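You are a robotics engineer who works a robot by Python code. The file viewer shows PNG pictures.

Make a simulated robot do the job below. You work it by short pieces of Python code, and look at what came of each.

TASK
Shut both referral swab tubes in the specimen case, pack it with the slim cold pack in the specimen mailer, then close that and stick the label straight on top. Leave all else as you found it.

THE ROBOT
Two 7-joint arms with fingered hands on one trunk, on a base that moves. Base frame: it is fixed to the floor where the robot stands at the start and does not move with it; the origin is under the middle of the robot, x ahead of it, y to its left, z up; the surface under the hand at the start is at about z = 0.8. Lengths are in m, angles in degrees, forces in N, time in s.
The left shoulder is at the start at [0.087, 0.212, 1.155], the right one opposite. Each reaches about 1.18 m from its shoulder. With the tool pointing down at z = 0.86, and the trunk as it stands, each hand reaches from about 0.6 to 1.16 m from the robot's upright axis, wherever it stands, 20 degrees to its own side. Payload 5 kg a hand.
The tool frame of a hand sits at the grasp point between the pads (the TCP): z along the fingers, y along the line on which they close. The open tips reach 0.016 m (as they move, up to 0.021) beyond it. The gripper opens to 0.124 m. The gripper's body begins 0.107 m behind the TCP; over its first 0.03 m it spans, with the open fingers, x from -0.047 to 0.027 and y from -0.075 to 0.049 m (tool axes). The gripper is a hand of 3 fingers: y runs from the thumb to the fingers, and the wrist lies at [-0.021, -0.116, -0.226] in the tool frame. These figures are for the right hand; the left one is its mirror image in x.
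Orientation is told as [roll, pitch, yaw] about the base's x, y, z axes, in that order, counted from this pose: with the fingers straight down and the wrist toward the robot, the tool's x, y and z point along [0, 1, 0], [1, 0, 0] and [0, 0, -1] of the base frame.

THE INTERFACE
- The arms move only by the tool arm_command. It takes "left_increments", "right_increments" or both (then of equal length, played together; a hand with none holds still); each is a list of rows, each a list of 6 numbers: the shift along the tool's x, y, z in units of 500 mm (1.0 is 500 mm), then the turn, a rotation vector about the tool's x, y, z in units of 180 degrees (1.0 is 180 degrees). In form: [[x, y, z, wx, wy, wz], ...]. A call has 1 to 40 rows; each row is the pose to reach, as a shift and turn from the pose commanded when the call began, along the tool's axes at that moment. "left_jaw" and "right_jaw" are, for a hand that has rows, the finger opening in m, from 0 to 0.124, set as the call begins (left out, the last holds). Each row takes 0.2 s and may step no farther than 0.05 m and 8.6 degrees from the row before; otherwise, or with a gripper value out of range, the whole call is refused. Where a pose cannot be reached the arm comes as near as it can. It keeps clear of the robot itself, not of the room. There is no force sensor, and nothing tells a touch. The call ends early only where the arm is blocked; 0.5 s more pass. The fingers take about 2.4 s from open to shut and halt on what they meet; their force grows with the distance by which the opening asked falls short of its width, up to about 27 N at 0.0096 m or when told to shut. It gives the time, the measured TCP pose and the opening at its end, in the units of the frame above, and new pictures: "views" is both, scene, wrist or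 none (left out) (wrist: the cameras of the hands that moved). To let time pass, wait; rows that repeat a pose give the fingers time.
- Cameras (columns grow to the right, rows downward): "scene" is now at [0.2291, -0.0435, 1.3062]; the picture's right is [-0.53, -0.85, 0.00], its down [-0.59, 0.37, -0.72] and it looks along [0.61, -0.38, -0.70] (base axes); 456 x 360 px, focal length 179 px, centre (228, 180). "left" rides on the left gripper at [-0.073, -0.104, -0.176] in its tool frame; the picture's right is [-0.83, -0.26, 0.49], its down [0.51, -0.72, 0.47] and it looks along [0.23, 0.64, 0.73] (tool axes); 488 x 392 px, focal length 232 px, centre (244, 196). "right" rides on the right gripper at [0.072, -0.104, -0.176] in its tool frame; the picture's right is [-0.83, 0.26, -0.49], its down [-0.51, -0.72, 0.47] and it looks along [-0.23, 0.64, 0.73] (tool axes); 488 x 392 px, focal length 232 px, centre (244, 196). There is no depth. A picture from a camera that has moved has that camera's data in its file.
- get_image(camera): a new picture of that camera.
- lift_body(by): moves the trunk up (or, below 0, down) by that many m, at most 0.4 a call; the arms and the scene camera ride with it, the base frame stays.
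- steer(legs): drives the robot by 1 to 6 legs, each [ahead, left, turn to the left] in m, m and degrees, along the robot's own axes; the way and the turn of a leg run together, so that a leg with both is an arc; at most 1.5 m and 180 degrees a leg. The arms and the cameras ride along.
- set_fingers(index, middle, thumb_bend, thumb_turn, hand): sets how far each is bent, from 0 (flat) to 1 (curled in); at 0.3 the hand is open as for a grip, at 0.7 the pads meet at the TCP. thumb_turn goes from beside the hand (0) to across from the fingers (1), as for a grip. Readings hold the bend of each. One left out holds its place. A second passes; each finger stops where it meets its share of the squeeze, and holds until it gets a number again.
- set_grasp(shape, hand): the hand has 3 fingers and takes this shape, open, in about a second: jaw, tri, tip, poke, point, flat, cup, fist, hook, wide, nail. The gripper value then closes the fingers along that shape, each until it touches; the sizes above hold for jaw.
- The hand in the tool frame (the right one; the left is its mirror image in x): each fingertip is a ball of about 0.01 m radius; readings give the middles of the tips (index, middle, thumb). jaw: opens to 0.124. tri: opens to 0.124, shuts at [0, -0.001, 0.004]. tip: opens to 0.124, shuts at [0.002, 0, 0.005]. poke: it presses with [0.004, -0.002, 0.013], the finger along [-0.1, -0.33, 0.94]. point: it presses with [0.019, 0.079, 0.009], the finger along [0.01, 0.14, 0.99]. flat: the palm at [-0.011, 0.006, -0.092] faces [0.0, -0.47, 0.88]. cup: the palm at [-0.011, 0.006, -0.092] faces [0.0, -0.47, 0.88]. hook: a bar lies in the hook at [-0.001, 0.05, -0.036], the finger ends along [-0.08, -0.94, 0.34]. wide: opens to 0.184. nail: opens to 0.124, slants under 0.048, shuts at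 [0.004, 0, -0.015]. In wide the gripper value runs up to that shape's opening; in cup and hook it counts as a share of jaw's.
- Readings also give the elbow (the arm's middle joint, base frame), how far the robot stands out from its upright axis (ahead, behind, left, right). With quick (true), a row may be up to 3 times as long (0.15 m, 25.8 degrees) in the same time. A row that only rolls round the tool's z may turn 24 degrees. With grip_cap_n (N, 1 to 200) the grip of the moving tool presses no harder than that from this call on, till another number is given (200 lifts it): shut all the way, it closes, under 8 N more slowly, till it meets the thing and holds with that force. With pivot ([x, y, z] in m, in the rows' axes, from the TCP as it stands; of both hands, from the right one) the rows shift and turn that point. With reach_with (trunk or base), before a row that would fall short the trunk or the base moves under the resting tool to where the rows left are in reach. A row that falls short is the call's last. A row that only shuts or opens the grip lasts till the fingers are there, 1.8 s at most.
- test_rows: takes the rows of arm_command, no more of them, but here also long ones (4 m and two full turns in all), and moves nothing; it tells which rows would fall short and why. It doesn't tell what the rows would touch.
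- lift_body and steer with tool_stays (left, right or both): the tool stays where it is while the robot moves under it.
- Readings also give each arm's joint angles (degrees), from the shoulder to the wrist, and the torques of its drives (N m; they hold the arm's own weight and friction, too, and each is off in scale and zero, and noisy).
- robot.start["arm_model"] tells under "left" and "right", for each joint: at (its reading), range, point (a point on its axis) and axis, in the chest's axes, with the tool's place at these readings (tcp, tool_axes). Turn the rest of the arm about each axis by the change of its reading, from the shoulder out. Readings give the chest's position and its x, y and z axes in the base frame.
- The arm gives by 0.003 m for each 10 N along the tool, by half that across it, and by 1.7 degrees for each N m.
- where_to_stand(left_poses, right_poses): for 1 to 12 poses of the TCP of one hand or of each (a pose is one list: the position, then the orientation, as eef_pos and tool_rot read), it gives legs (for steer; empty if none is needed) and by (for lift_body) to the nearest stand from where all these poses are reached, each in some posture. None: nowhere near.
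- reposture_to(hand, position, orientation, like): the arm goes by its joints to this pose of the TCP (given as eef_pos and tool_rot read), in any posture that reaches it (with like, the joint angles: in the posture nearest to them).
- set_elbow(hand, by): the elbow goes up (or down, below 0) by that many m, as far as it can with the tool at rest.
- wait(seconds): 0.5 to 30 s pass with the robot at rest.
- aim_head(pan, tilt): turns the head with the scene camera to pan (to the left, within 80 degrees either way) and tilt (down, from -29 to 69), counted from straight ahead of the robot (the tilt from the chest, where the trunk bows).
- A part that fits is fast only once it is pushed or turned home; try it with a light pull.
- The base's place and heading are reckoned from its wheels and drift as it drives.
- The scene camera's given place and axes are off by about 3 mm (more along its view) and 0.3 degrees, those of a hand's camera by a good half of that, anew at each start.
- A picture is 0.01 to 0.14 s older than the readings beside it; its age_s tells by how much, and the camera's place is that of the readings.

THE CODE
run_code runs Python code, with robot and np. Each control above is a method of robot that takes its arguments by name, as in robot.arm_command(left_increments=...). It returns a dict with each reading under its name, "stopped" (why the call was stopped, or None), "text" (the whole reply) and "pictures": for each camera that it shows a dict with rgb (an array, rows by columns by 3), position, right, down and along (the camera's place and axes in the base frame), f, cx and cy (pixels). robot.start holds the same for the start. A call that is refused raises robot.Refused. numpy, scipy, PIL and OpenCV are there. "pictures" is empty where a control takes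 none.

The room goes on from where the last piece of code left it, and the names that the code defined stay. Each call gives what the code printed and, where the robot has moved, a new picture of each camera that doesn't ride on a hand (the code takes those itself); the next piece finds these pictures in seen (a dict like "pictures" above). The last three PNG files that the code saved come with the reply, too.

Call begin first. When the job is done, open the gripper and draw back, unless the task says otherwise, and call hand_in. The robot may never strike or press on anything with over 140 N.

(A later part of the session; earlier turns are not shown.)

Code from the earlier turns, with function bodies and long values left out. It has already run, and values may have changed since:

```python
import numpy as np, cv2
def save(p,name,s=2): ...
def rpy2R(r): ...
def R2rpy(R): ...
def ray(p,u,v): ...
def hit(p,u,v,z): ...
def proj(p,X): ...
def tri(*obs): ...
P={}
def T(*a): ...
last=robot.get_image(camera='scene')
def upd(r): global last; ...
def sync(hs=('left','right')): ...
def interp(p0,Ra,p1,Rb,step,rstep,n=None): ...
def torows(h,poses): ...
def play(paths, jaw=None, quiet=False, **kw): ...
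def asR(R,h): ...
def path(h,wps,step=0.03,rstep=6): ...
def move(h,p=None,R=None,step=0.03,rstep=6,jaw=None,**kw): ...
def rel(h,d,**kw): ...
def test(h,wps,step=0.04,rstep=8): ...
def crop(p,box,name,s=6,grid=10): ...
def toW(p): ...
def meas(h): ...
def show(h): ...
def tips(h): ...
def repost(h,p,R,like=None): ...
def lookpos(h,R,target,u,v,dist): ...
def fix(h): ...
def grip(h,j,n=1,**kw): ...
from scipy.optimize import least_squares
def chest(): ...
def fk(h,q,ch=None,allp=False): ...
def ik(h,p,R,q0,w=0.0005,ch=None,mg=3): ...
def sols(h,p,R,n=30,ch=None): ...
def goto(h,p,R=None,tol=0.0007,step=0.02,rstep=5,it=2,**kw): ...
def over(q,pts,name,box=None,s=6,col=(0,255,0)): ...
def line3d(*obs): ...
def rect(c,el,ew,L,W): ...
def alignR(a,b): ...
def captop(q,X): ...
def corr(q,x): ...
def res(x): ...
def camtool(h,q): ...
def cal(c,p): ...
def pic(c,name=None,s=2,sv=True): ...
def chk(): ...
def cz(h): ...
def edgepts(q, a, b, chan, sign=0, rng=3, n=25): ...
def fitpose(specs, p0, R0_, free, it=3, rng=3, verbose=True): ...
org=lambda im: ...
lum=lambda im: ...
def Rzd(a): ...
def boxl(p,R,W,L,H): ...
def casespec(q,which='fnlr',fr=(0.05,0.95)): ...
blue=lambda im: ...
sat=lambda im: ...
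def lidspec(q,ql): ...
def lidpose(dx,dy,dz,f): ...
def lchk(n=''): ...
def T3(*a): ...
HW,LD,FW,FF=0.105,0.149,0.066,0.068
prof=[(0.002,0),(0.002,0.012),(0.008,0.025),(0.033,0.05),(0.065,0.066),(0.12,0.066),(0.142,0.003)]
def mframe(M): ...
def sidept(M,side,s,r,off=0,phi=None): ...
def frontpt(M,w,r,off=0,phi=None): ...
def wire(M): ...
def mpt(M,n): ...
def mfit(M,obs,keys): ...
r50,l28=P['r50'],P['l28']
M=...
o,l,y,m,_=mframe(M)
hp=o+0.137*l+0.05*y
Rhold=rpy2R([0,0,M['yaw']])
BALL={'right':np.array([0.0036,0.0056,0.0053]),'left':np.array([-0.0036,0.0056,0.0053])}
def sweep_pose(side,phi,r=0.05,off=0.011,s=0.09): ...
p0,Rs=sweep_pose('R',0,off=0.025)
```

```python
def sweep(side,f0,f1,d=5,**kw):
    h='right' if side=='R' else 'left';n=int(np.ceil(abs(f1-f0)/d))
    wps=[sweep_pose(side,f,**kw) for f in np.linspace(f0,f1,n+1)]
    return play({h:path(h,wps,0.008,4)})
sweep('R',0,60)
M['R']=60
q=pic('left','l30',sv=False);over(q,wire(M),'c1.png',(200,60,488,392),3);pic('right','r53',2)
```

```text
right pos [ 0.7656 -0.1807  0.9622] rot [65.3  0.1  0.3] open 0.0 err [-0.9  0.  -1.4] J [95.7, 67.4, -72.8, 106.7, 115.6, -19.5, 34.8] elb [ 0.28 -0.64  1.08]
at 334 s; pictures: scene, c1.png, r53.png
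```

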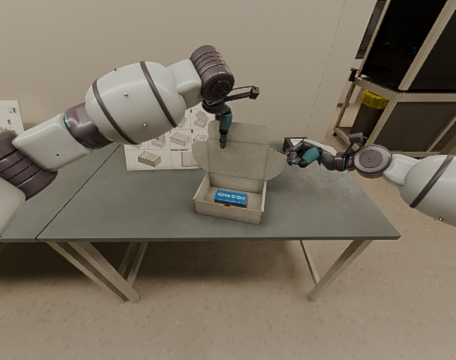

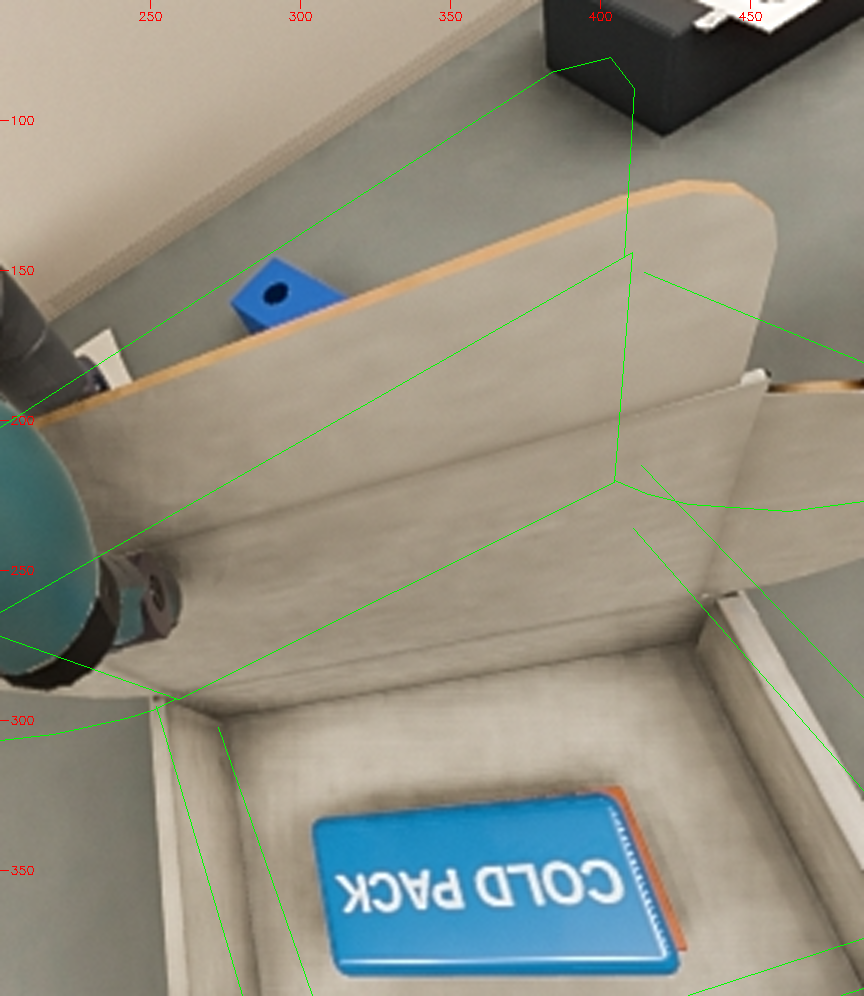

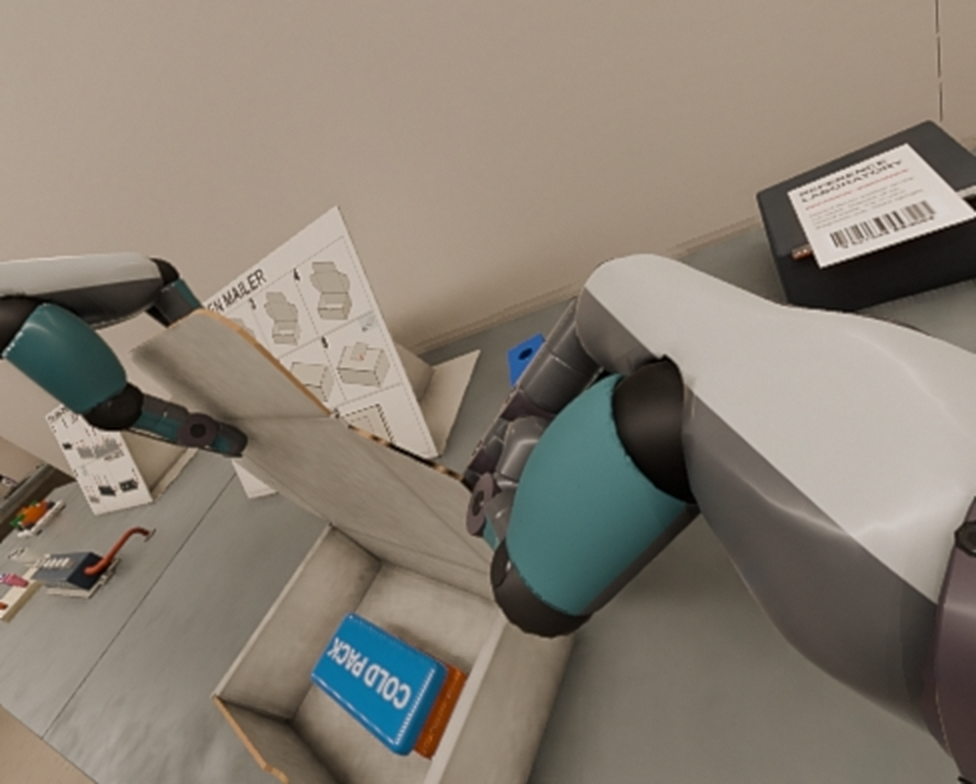

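```python
rel('right',[0.02,-0.05,0.01],step=0.01)
ql=pic('left','l31',3);q=pic('right','r54',3);print(last['left_fingertips'])
```

```text
right pos [ 0.7843 -0.2306  0.972 ] rot [65.4  0.1  0.4] open 0.0 err [-2.3  0.1 -1.6] J [91.4, 67.9, -66.2, 100.9, 125.4, -25.7, 23.6] elb [ 0.27 -0.64  1.07]
[[-0.0075, 0.0053, 0.0036], [0.015, 0.009, 0.0047], [0.0001, -0.0128, 0.0023]]
at 335 s; pictures: scene, l31.png, r54.png
```

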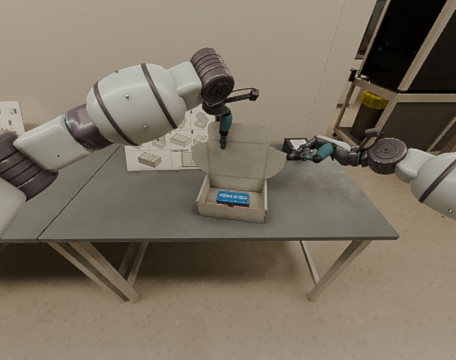

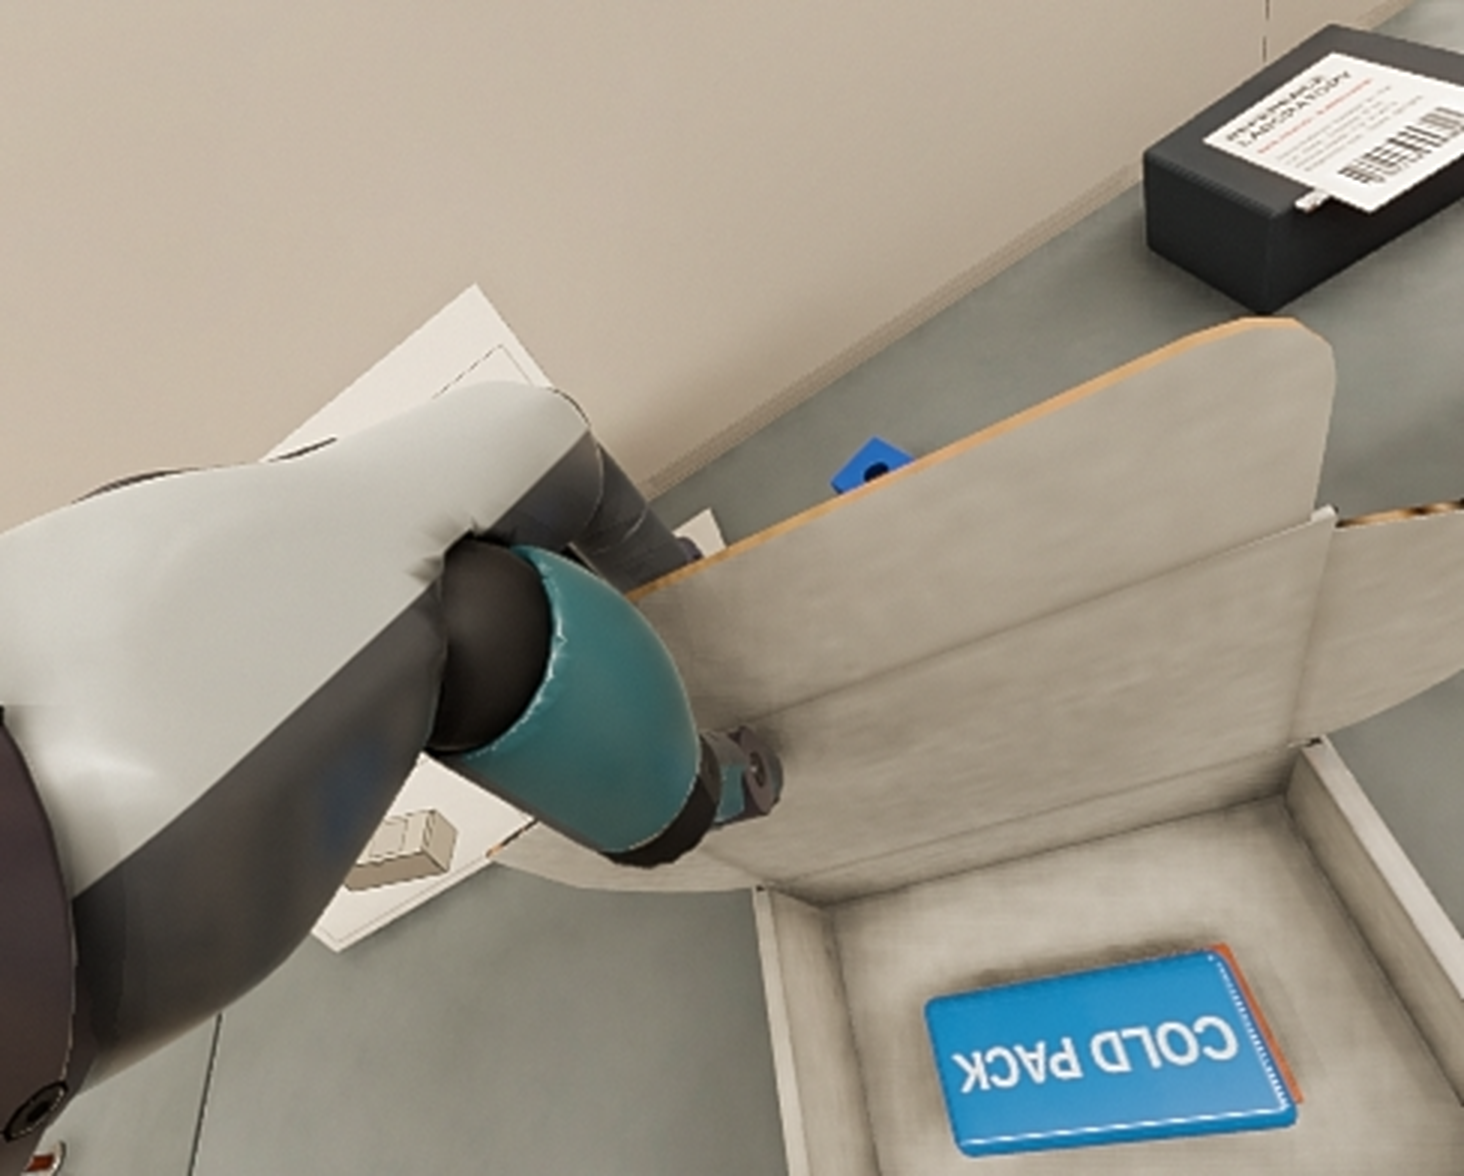

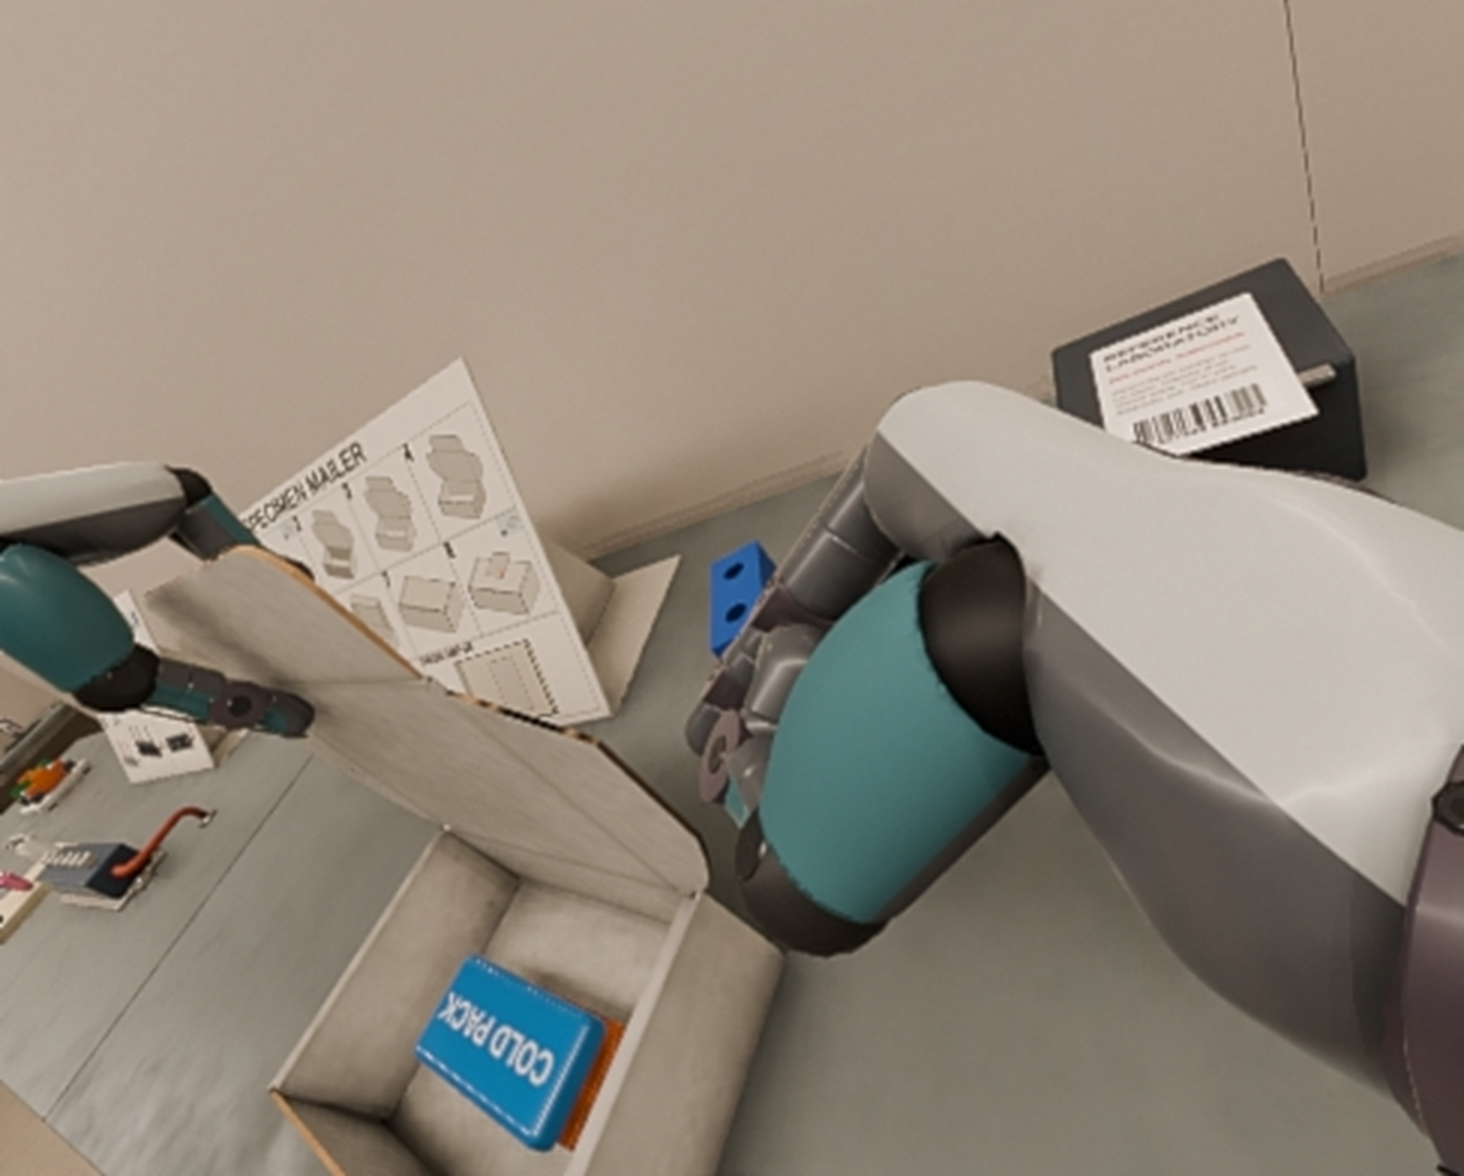

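```python
rel('right',[0.03,-0.02,0.0],step=0.01,quiet=True)
grip('left',0.0,6,grip_cap_n=200)
move('left',None,rpy2R([0,0,5]),rstep=1,quiet=True);move('left',None,rpy2R([0,0,1.5]),rstep=1,quiet=True)
t0=np.array(last['left_joint torques'])
rel('left',[0,0,-0.008],step=0.002);print(np.array(last['left_joint torques'])-t0,last['left_fingertips'])
M['R']=0
ql=pic('left','l32',sv=False);q=pic('right','r55',sv=False);over(ql,wire(M),'c1.png',(200,60,488,392),3);over(q,wire(M),'c2.png',(0,130,280,392),4)
```

```text
left open 0.0 jaw [0.71, 0.7, 0.69, 1.0] [[-0.0068, 0.0054, 0.0043], [0.014, 0.0082, 0.0049], [0.0001, -0.012, 0.0032]]
left pos [0.8059 0.015  1.0146] rot [-0.2 -0.4  1.5] open 0.0 err [-0.6 -0.9  6.6] J [113.5, 29.9, -70.4, 102.1, 50.7, -92.4, 65.9] elb [0.51 0.42 1.12]
[-12.69   0.4   -6.48  -0.22   1.89  -0.52  -0.18] [[-0.0068, 0.0054, 0.0043], [0.0136, 0.0077, 0.0041], [0.0004, -0.0105, 0.003]]
at 341 s; pictures: scene, c1.png, c2.png
```

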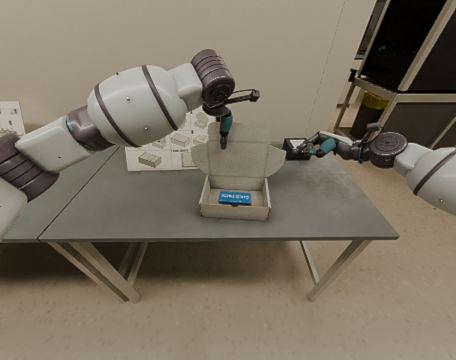

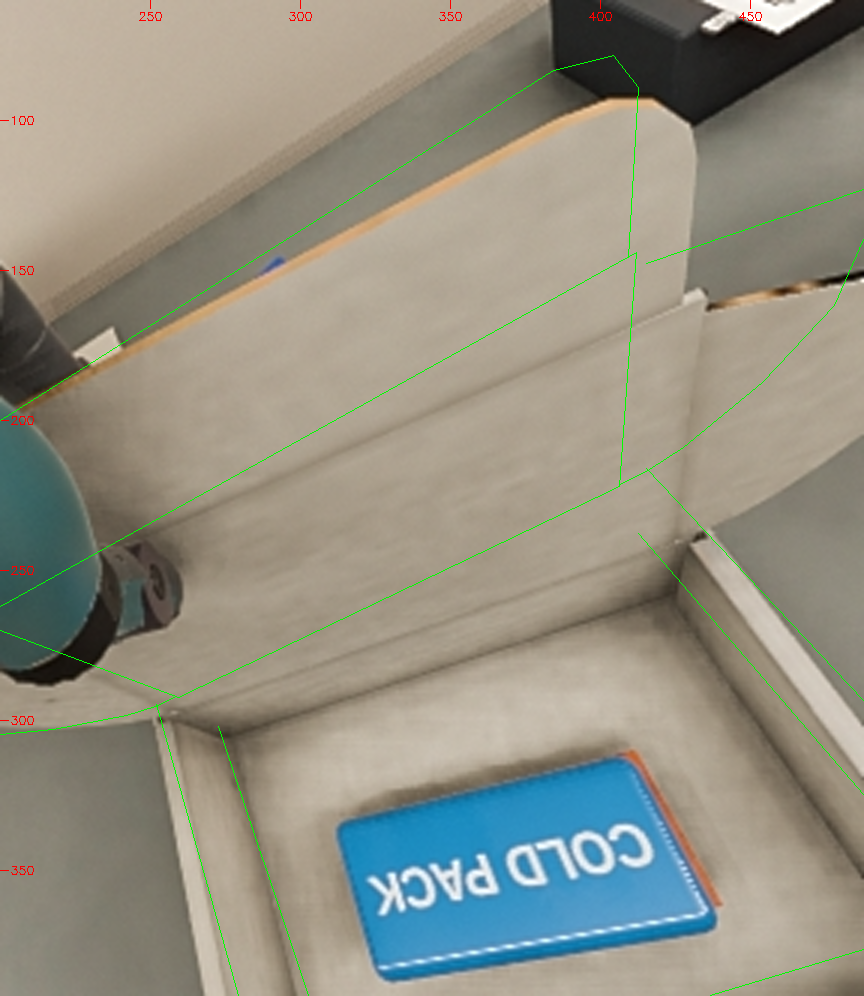

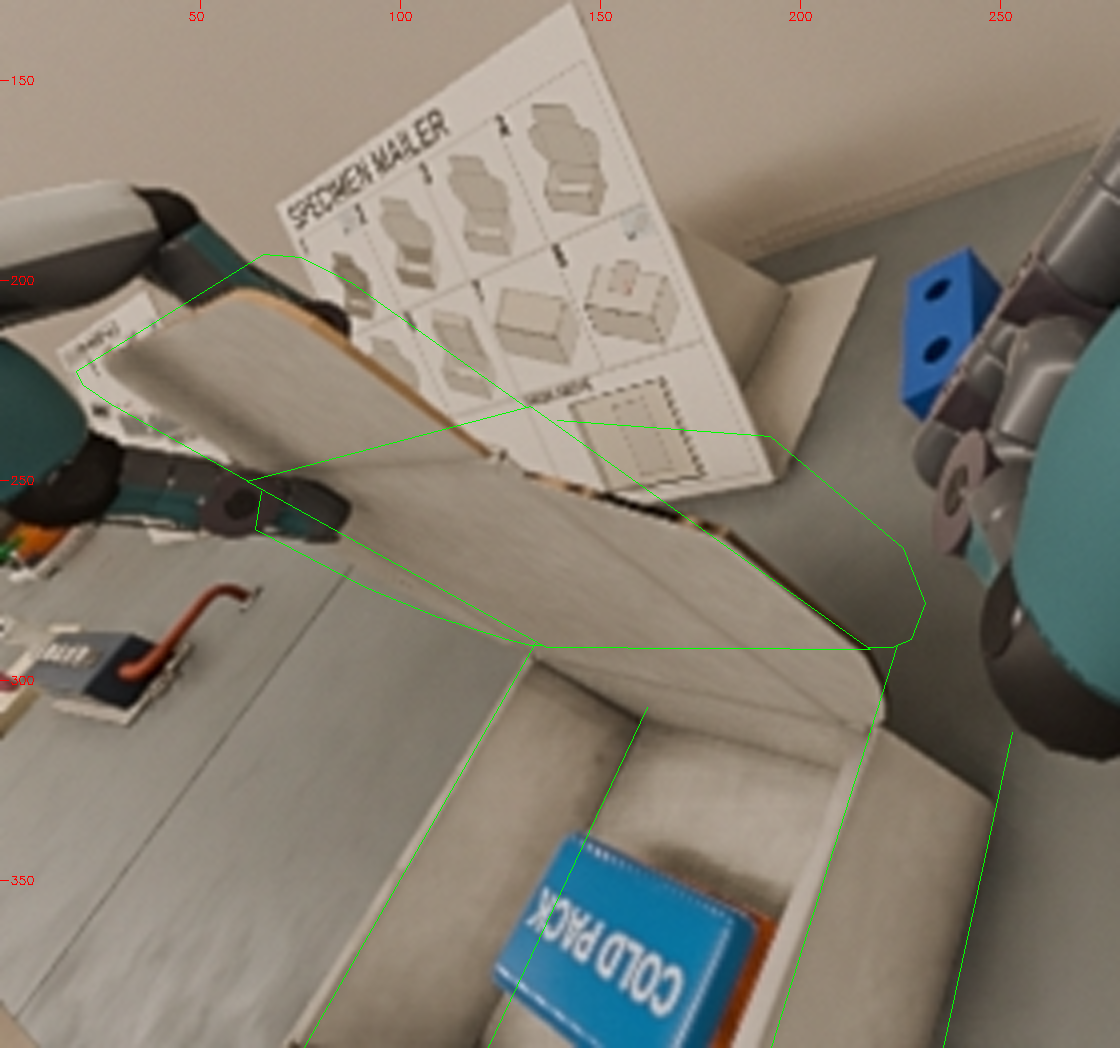

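```python
l32,r55=P['l32'],P['r55']
M=mfit(M,[(r55,'lidR',501/4,130+456/4),(r55,'BRb',995/4,130+800/4),(r55,'BRt',880/4,130+724/4),(r55,'BLt',529/4,130+653/4),(r55,('R',0.12,0.066),722/4,130+528/4),(l32,'lidR',200+701/3,60+295/3),(l32,'BLt',200+155/3,60+716/3),(l32,'BRt',200+710/3,60+533/3)],['x','y','yaw','th','R'])
p0,Rs=sweep_pose('R',0,off=0.022);goto('right',p0,Rs,step=0.01)
sweep('R',0,45)
M['R']=45
q=pic('left','l33',sv=False);over(q,wire(M),'c1.png',(200,60,488,392),3);pic('right','r56',2);print(last['left_joint torques'])
```

```text
{'x': 0.7919, 'y': -0.0344, 'z': 0.875, 'yaw': -4.0443, 'th': 92.755, 'R': 0.2385, 'L': 0.0, 'F': 0.0} [-0.8  1.3  0.1  2.1 -2.   0.5  0.2  0.4  1.1  0.5 -0.4 -1.3  1.8 -0.4
 -4.3 -2.9]
right pos [ 0.8027 -0.1974  0.9606] rot [65.2  0.1  4.2] open 0.0 err [ 0.2  0.5 -1.8] J [92.4, 62.6, -66.3, 96.9, 125.8, -28.8, 21.1] elb [ 0.31 -0.62  1.06]
right pos [ 0.7523 -0.1878  0.9628] rot [64.8  0.   1.5] open 0.0 err [-0.6 -0.8 -2.4] J [93.3, 68.4, -70.3, 107.2, 117.5, -21.3, 31.8] elb [ 0.27 -0.64  1.08]
[46.31, 3.32, 13.34, -3.25, -0.47, -0.55, 0.42]
at 347 s; pictures: scene, c1.png, r56.png
```

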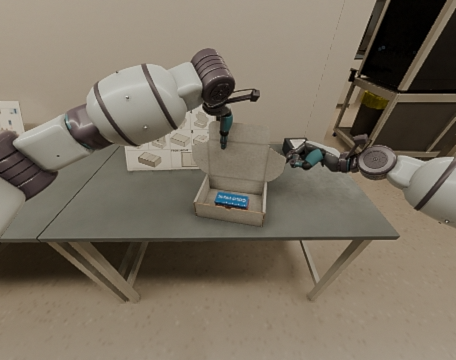

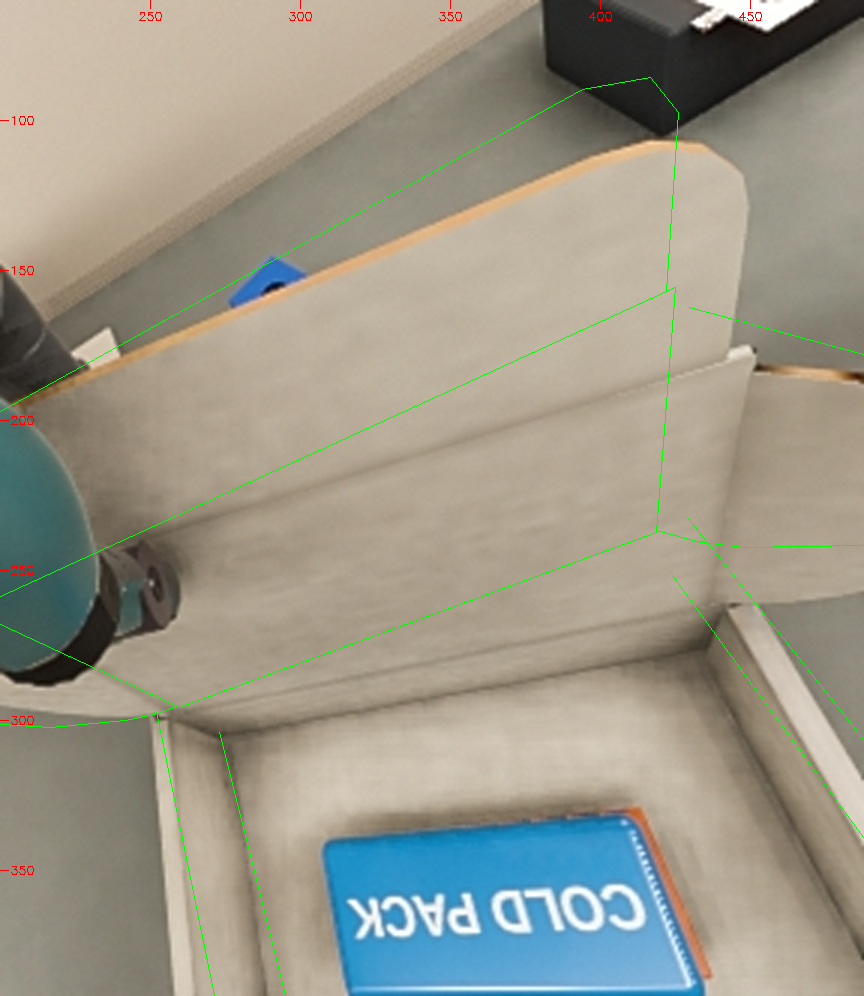

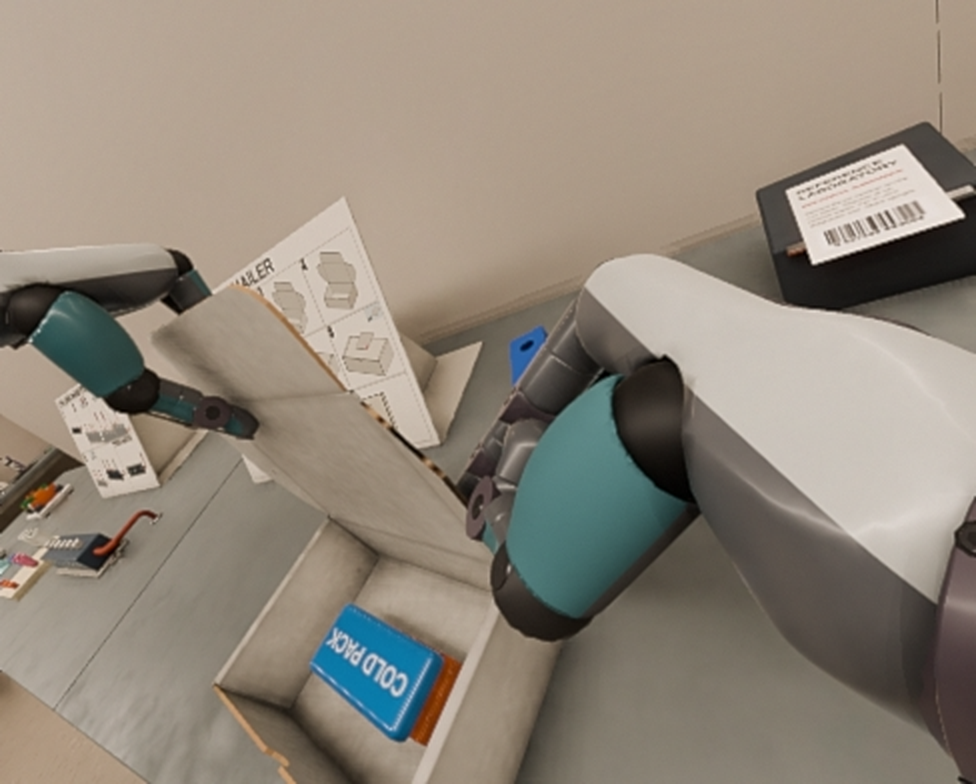

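```python
def jac(h):
    q=np.array(last[h+'_joint angles']);p,R=fk(h,q);J=[]
    for i in range(7):
        d=np.zeros(7);d[i]=0.1;J.append((fk(h,q+d)[0]-p)/np.radians(0.1))
    return np.array(J)
def force(h,t0):
    dt=np.array(last[h+'_joint torques'])-t0;w=np.array([0.5,0.5,0.25,0.2,0.1,0.08,0.06])
    return np.linalg.lstsq(jac(h)/w[:,None],dt/w,rcond=None)[0]
print(t0,last['left_joint torques'],force('left',t0));show('left')
tr=np.array(last['right_joint torques'])
rel('right',[0.012,-0.008,0],step=0.004);print('right force was',-force('right',tr));print(force('left',t0))
q=pic('left','l34',sv=False);over(q,wire(M),'c1.png',(200,60,488,392),3)
```

```text
[58.41  0.83 19.85 -1.06 -1.2   0.33  0.53] [46.31, 3.32, 13.34, -3.25, -0.47, -0.55, 0.42] [  2.7703   1.0043 -14.126 ]
left pos [0.8052 0.0138 1.0143] rot [ 0.1 -0.1  1.1] open 0.0 err [-1.3 -2.1  6.3] J [114.1, 30.0, -71.0, 102.1, 51.4, -92.0, 65.8] elb [0.51 0.42 1.12]
right pos [ 0.7652 -0.1962  0.9651] rot [64.9  0.1  1.5] open 0.0 err [ 0.3 -1.1 -0.1] J [92.6, 67.5, -68.6, 104.9, 119.5, -23.1, 29.4] elb [ 0.28 -0.64  1.07]
right force was [ 0.4582  2.7277 -0.0607]
[  1.3489   0.3619 -13.5838]
at 348 s; pictures: scene, c1.png
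```

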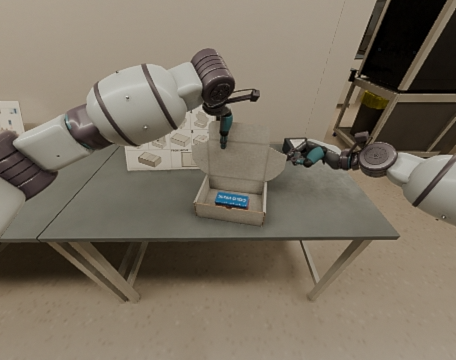

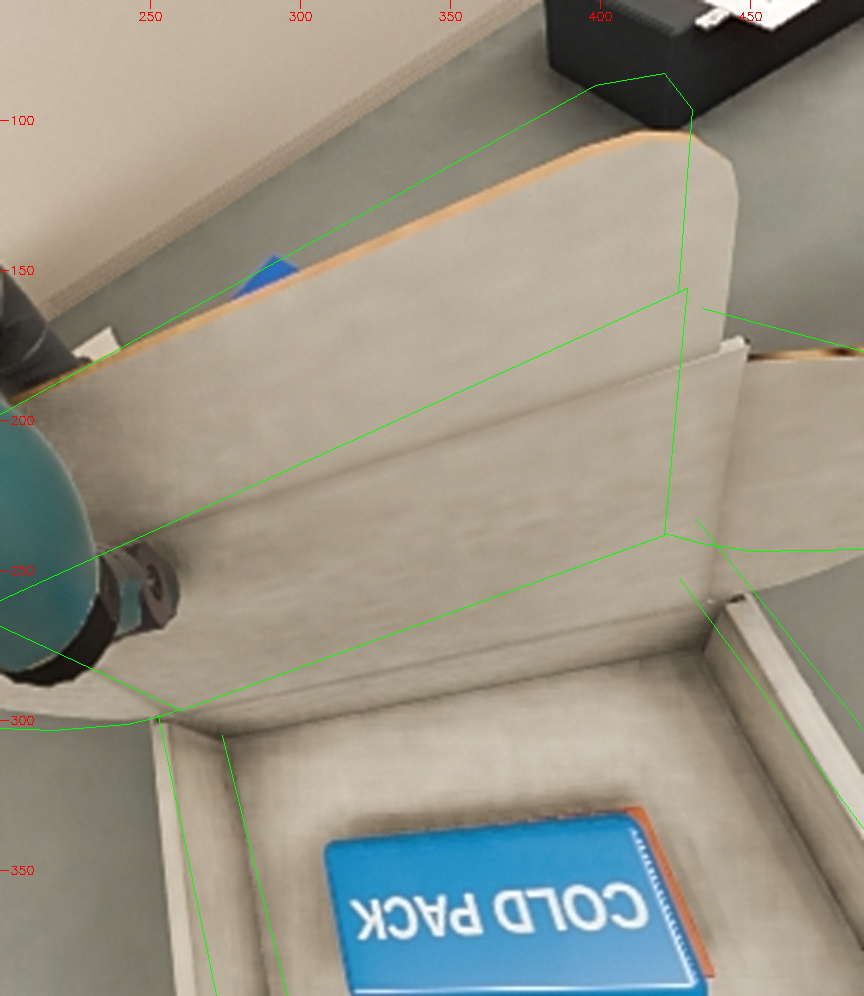

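```python
rel('right',[0.05,-0.07,0.0],step=0.015,quiet=True)
rel('left',[0,0,0.0085],step=0.002,quiet=True);print(force('left',t0))
move('left',None,rpy2R([0,0,13]),rstep=1,quiet=True)
move('left',None,rpy2R([0,0,4]),rstep=1,quiet=True)
grip('left',0.045,2)
rel('left',[0,0,0.03],step=0.01)
ql=pic('left','l35',sv=False);q=pic('right','r57',sv=False);M['R']=5;M['yaw']=0;over(ql,wire(M),'c1.png',(200,60,488,392),3);over(q,wire(M),'c2.png',(0,130,280,392),4)
```

```text
[ 0.9384 -0.2389  0.408 ]
left open 0.0423 jaw [0.55, 0.55, 0.56, 1.0] [[-0.0091, 0.0321, 0.0055], [0.016, 0.0322, 0.0049], [0.0004, -0.0328, 0.0033]]
left pos [0.805  0.0154 1.047 ] rot [0.3 0.2 4.1] open 0.0425 err [-1.5 -0.5  0.5] J [117.0, 28.9, -70.2, 101.0, 53.1, -95.9, 67.6] elb [0.52 0.41 1.14]
at 359 s; pictures: scene, c1.png, c2.png
```

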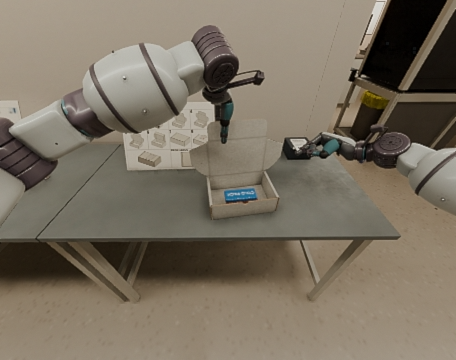

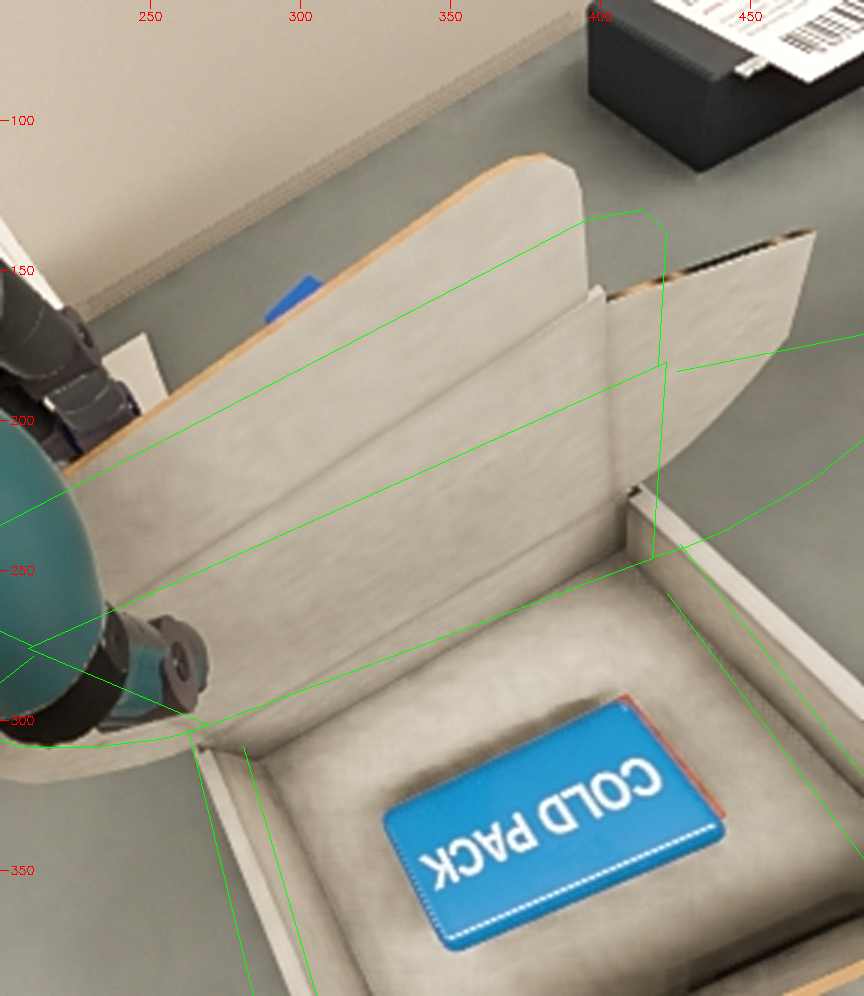

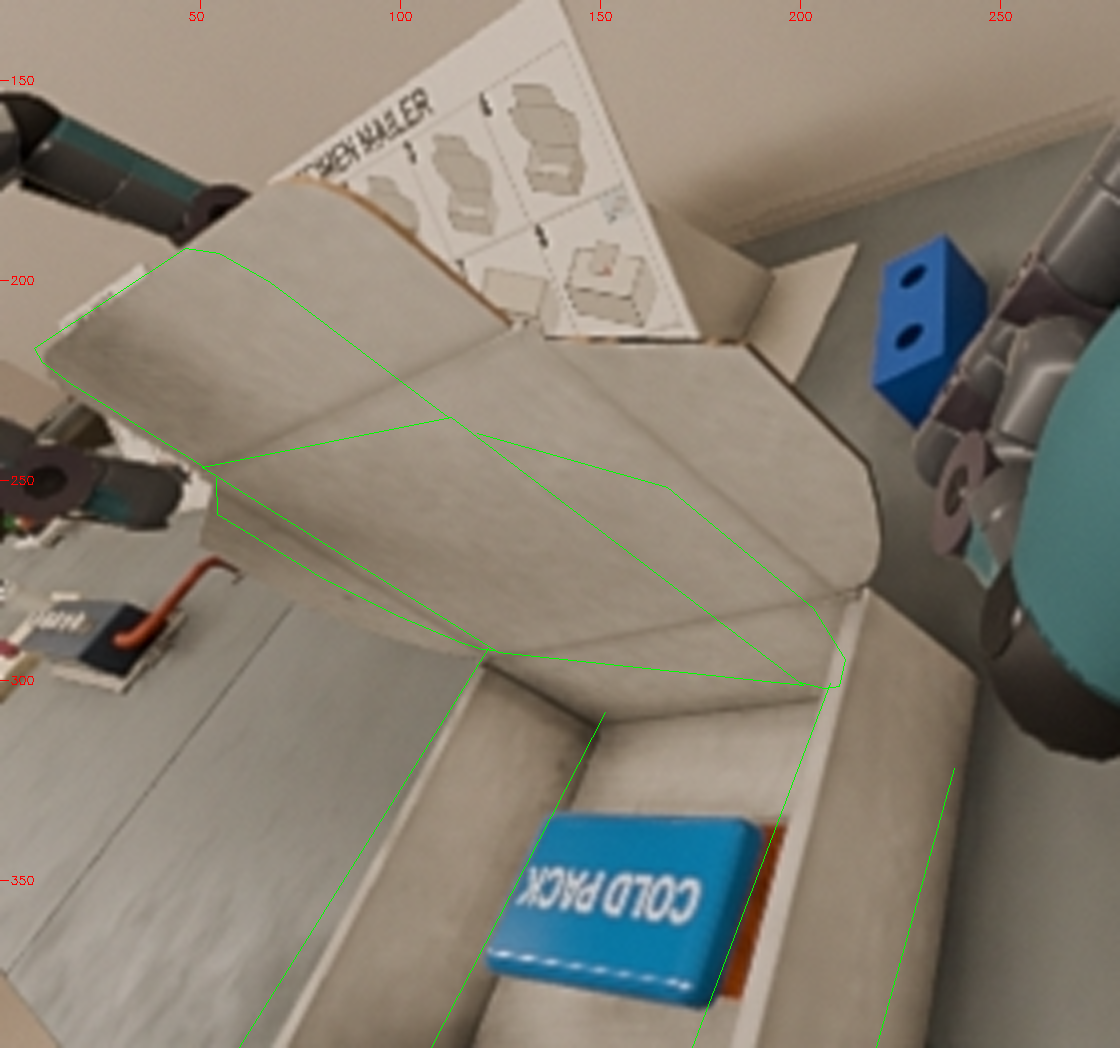

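```python
l35,r57=P['l35'],P['r57']
M=mfit(M,[(r57,'lidR',524/4,130+324/4),(r57,'BRb',978/4,130+680/4),(r57,'BRt',870/4,130+590/4),(r57,'BLt',481/4,130+659/4),(r57,('R',0.12,0.066),750/4,130+343/4),(l35,'lidR',200+600/3,60+291/3),(l35,'BLt',200+194/3,60+749/3),(l35,'BRt',200+643/3,60+484/3),(l35,('R',0.12,0.066),200+813/3,60+233/3)],['x','y','yaw','th','R'])
def hold(h,w,s=0.141,press=0.012):
    global th0
    o,l,y,m,_=mframe(M);hp=o+s*l+w*y;R=rpy2R([0,0,M['yaw']]);fix(h)
    goto(h,hp+[0.0015,0,0.03],R,step=0.015);move(h,hp+[0.0015,0,0.004],R,step=0.01,quiet=True)
    grip(h,0.0,5,grip_cap_n=200);th0=np.array(last[h+'_joint torques'])
    rel(h,[0,0,-press],step=0.002);print(force(h,th0))
rel('right',[0,-0.03,-0.01],quiet=True)
hold('left',-0.063)
ql=pic('left','l36',sv=False);q=pic('right','r58',sv=False);over(ql,wire(M),'c1.png',(150,100,488,392),3);over(q,wire(M),'c2.png',(0,100,280,392),3)
```

```text
{'x': 0.8039, 'y': -0.0365, 'z': 0.875, 'yaw': 9.5674, 'th': 93.0103, 'R': 4.4979, 'L': 0.0, 'F': 0.0} [-0.2  0.8  0.1  1.  -1.3  1.1  0.3  1.4 -1.1  1.   0.1 -1.9  1.4 -1.7
 -3.7 -1.  -0.3 -2.4]
left pos [ 0.8207 -0.0953  1.0462] rot [-0.1  0.3  9.5] open 0.0425 err [-2.4  2.1  0.4] J [118.8, 15.2, -72.7, 90.3, 49.9, -99.3, 75.1] elb [0.55 0.3  1.15]
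left open 0.0002 jaw [0.7, 0.71, 0.7, 1.0] [[-0.0088, 0.0075, 0.0043], [0.0148, 0.0085, 0.0037], [0.0, -0.0099, 0.0031]]
left pos [ 0.8227 -0.0956  1.0167] rot [-0.1 -0.3  9.7] open 0.0002 err [-0.5  1.9  8.9] J [116.5, 15.4, -73.6, 91.0, 47.3, -98.2, 76.1] elb [0.55 0.31 1.13]
[ -0.3269  -4.3787 -22.6378]
at 369 s; pictures: scene, c1.png, c2.png
```

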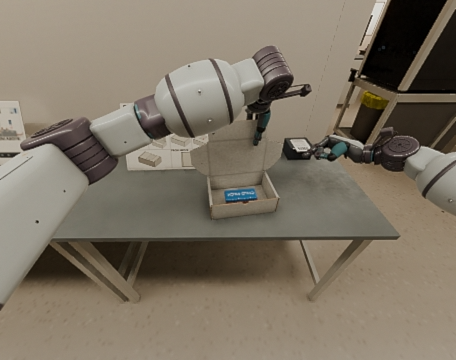

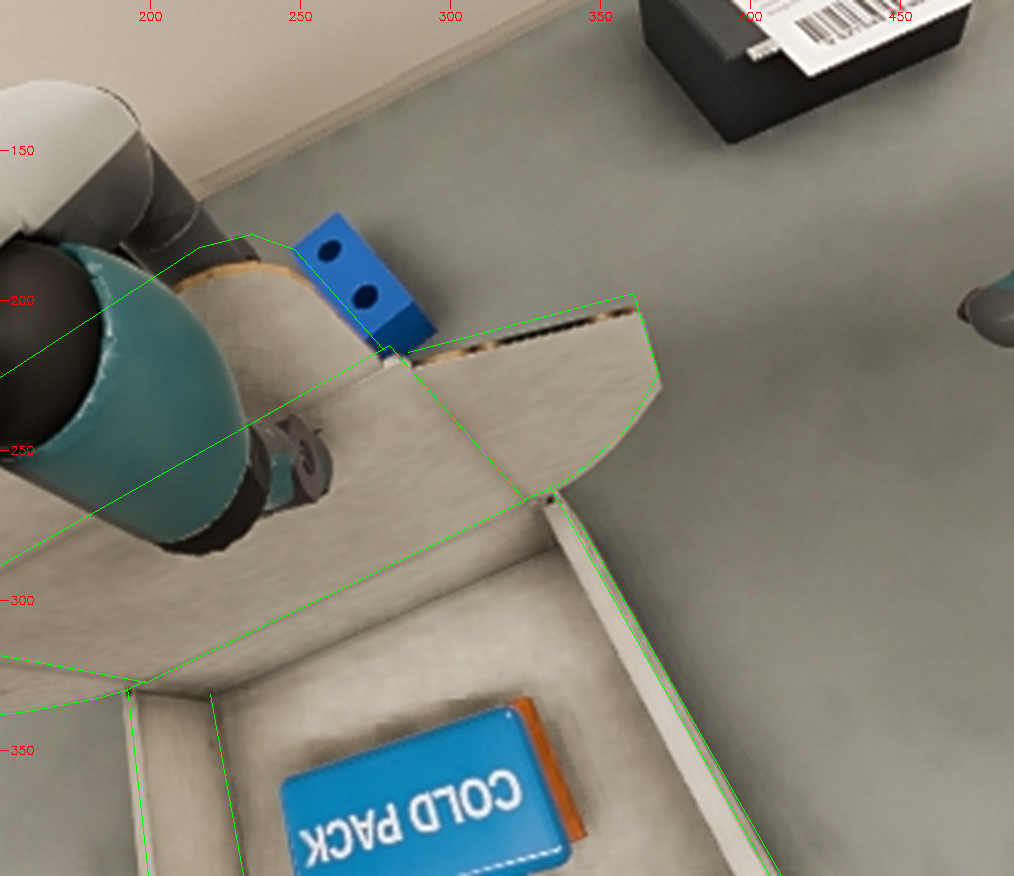

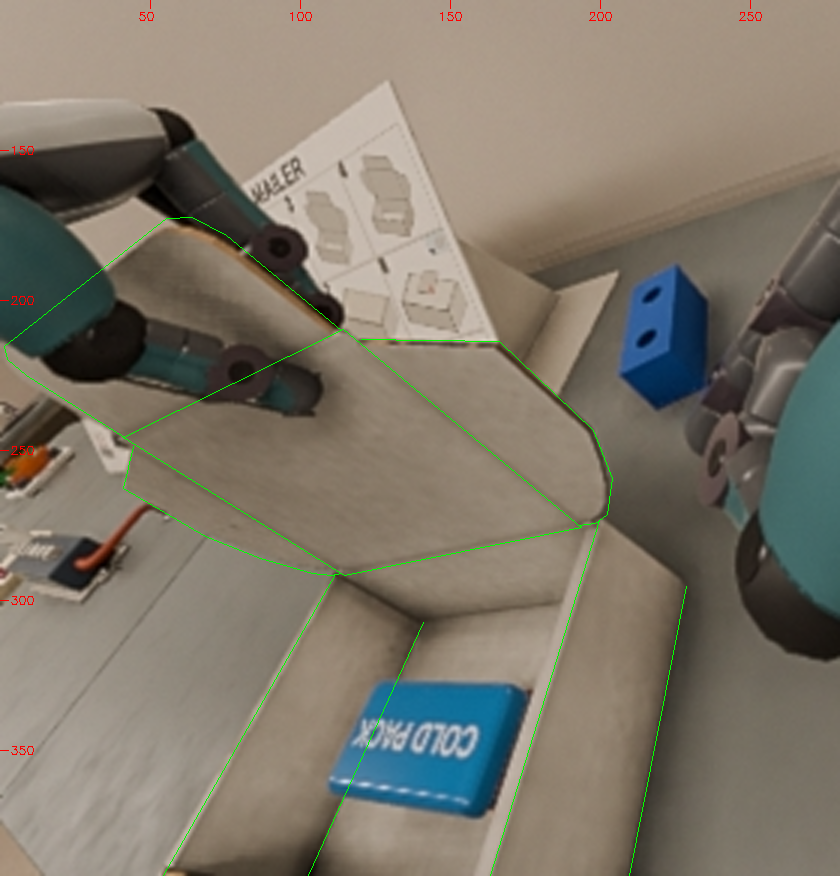

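```python
def sweep_pose(side,phi,r=0.053,off=0.011,s=0.095):
    h='right' if side=='R' else 'left';sg=1 if side=='R' else -1
    R=rpy2R([sg*70,0,M['yaw']+sg*(2-max(0,phi-40)*0.45)])
    return sidept(M,side,s,r,off,phi)-R@BALL[h],R
fix('right');p0,Rs=sweep_pose('R',0,off=0.022);move('right',p0+[0,-0.05,0],Rs,step=0.015,quiet=True);goto('right',p0,Rs,step=0.01)
sweep('R',0,60);M['R']=60
ql=pic('left','l37',sv=False);over(ql,wire(M),'c1.png',(150,100,488,392),3);print(force('left',th0))
```

```text
right pos [ 0.8544 -0.1942  0.9689] rot [70.2  0.2 11.6] open 0.0 err [1.9 0.9 1.8] J [91.5, 52.6, -60.0, 80.4, 136.0, -43.3, 8.2] elb [ 0.37 -0.57  1.02]
right pos [ 0.7907 -0.1897  0.9698] rot [69.9  0.2  2.3] open 0.0 err [ 3.6 -1.8 -0.6] J [90.3, 63.8, -65.3, 99.9, 129.3, -24.5, 21.2] elb [ 0.3  -0.63  1.05]
[ -0.5898  -3.8024 -21.3185]
at 378 s; pictures: scene, c1.png
```

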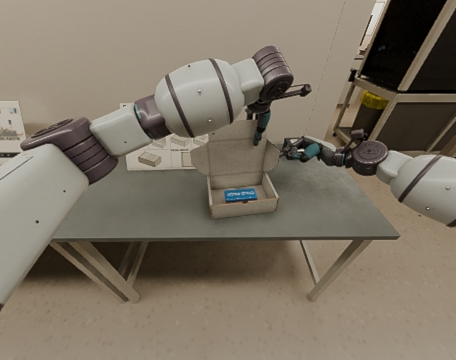

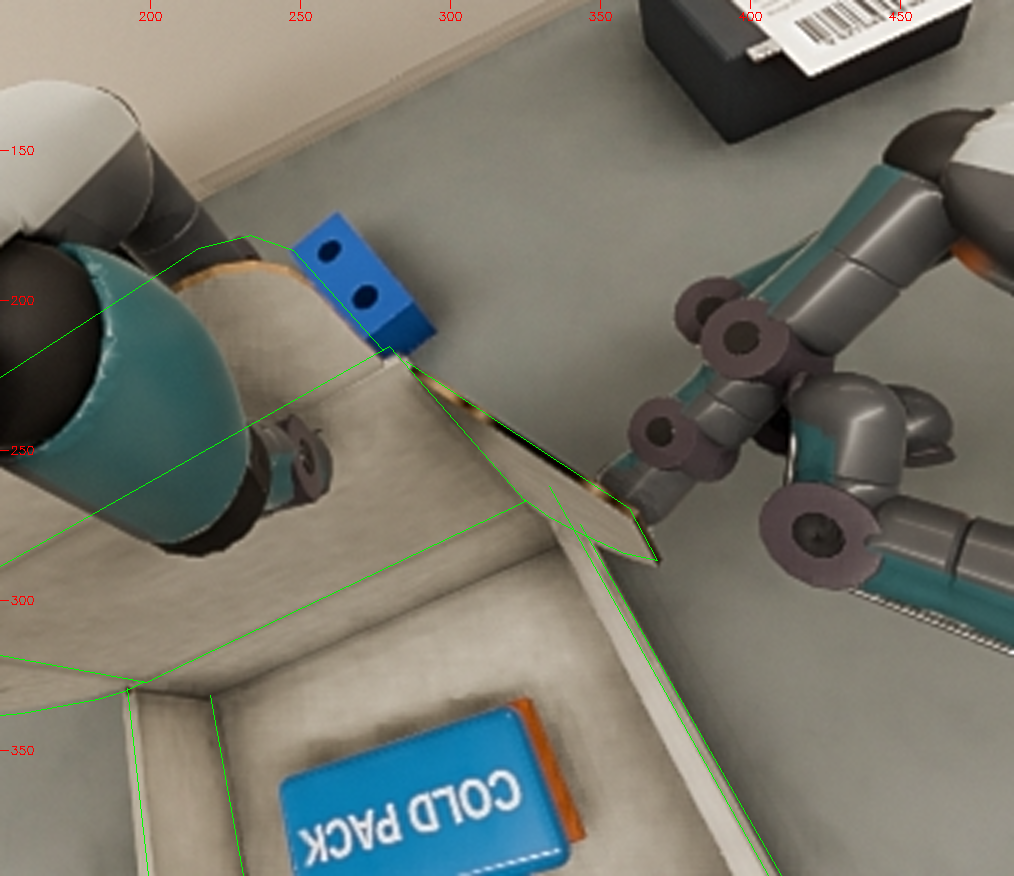

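```python
sweep('R',60,115);M['R']=115
ql=pic('left','l38',sv=False);over(ql,wire(M),'c1.png',(150,150,450,392),3);print(force('left',th0))
sweep('R',115,55,d=8);M['R']=85
ql=pic('left','l39',sv=False);over(ql,wire(M),'c2.png',(150,150,450,392),3)
```

```text
right pos [ 0.767  -0.1406  0.9696] rot [ 69.9  -0.1 -22.5] open 0.0 err [ 2.2 -1.2 -1.5] J [74.5, 61.6, -51.6, 120.6, 25.0, -30.9, 124.0] elb [ 0.27 -0.62  0.99]
[ -2.1978  -3.9039 -21.4073]
right pos [ 0.7932 -0.192   0.9689] rot [69.7  0.2  4.4] open 0.0 err [ 1.9 -1.1 -1.3] J [69.3, 53.1, -32.6, 97.7, 108.0, -41.5, 31.2] elb [ 0.29 -0.58  0.94]
at 384 s; pictures: scene, c1.png, c2.png
```

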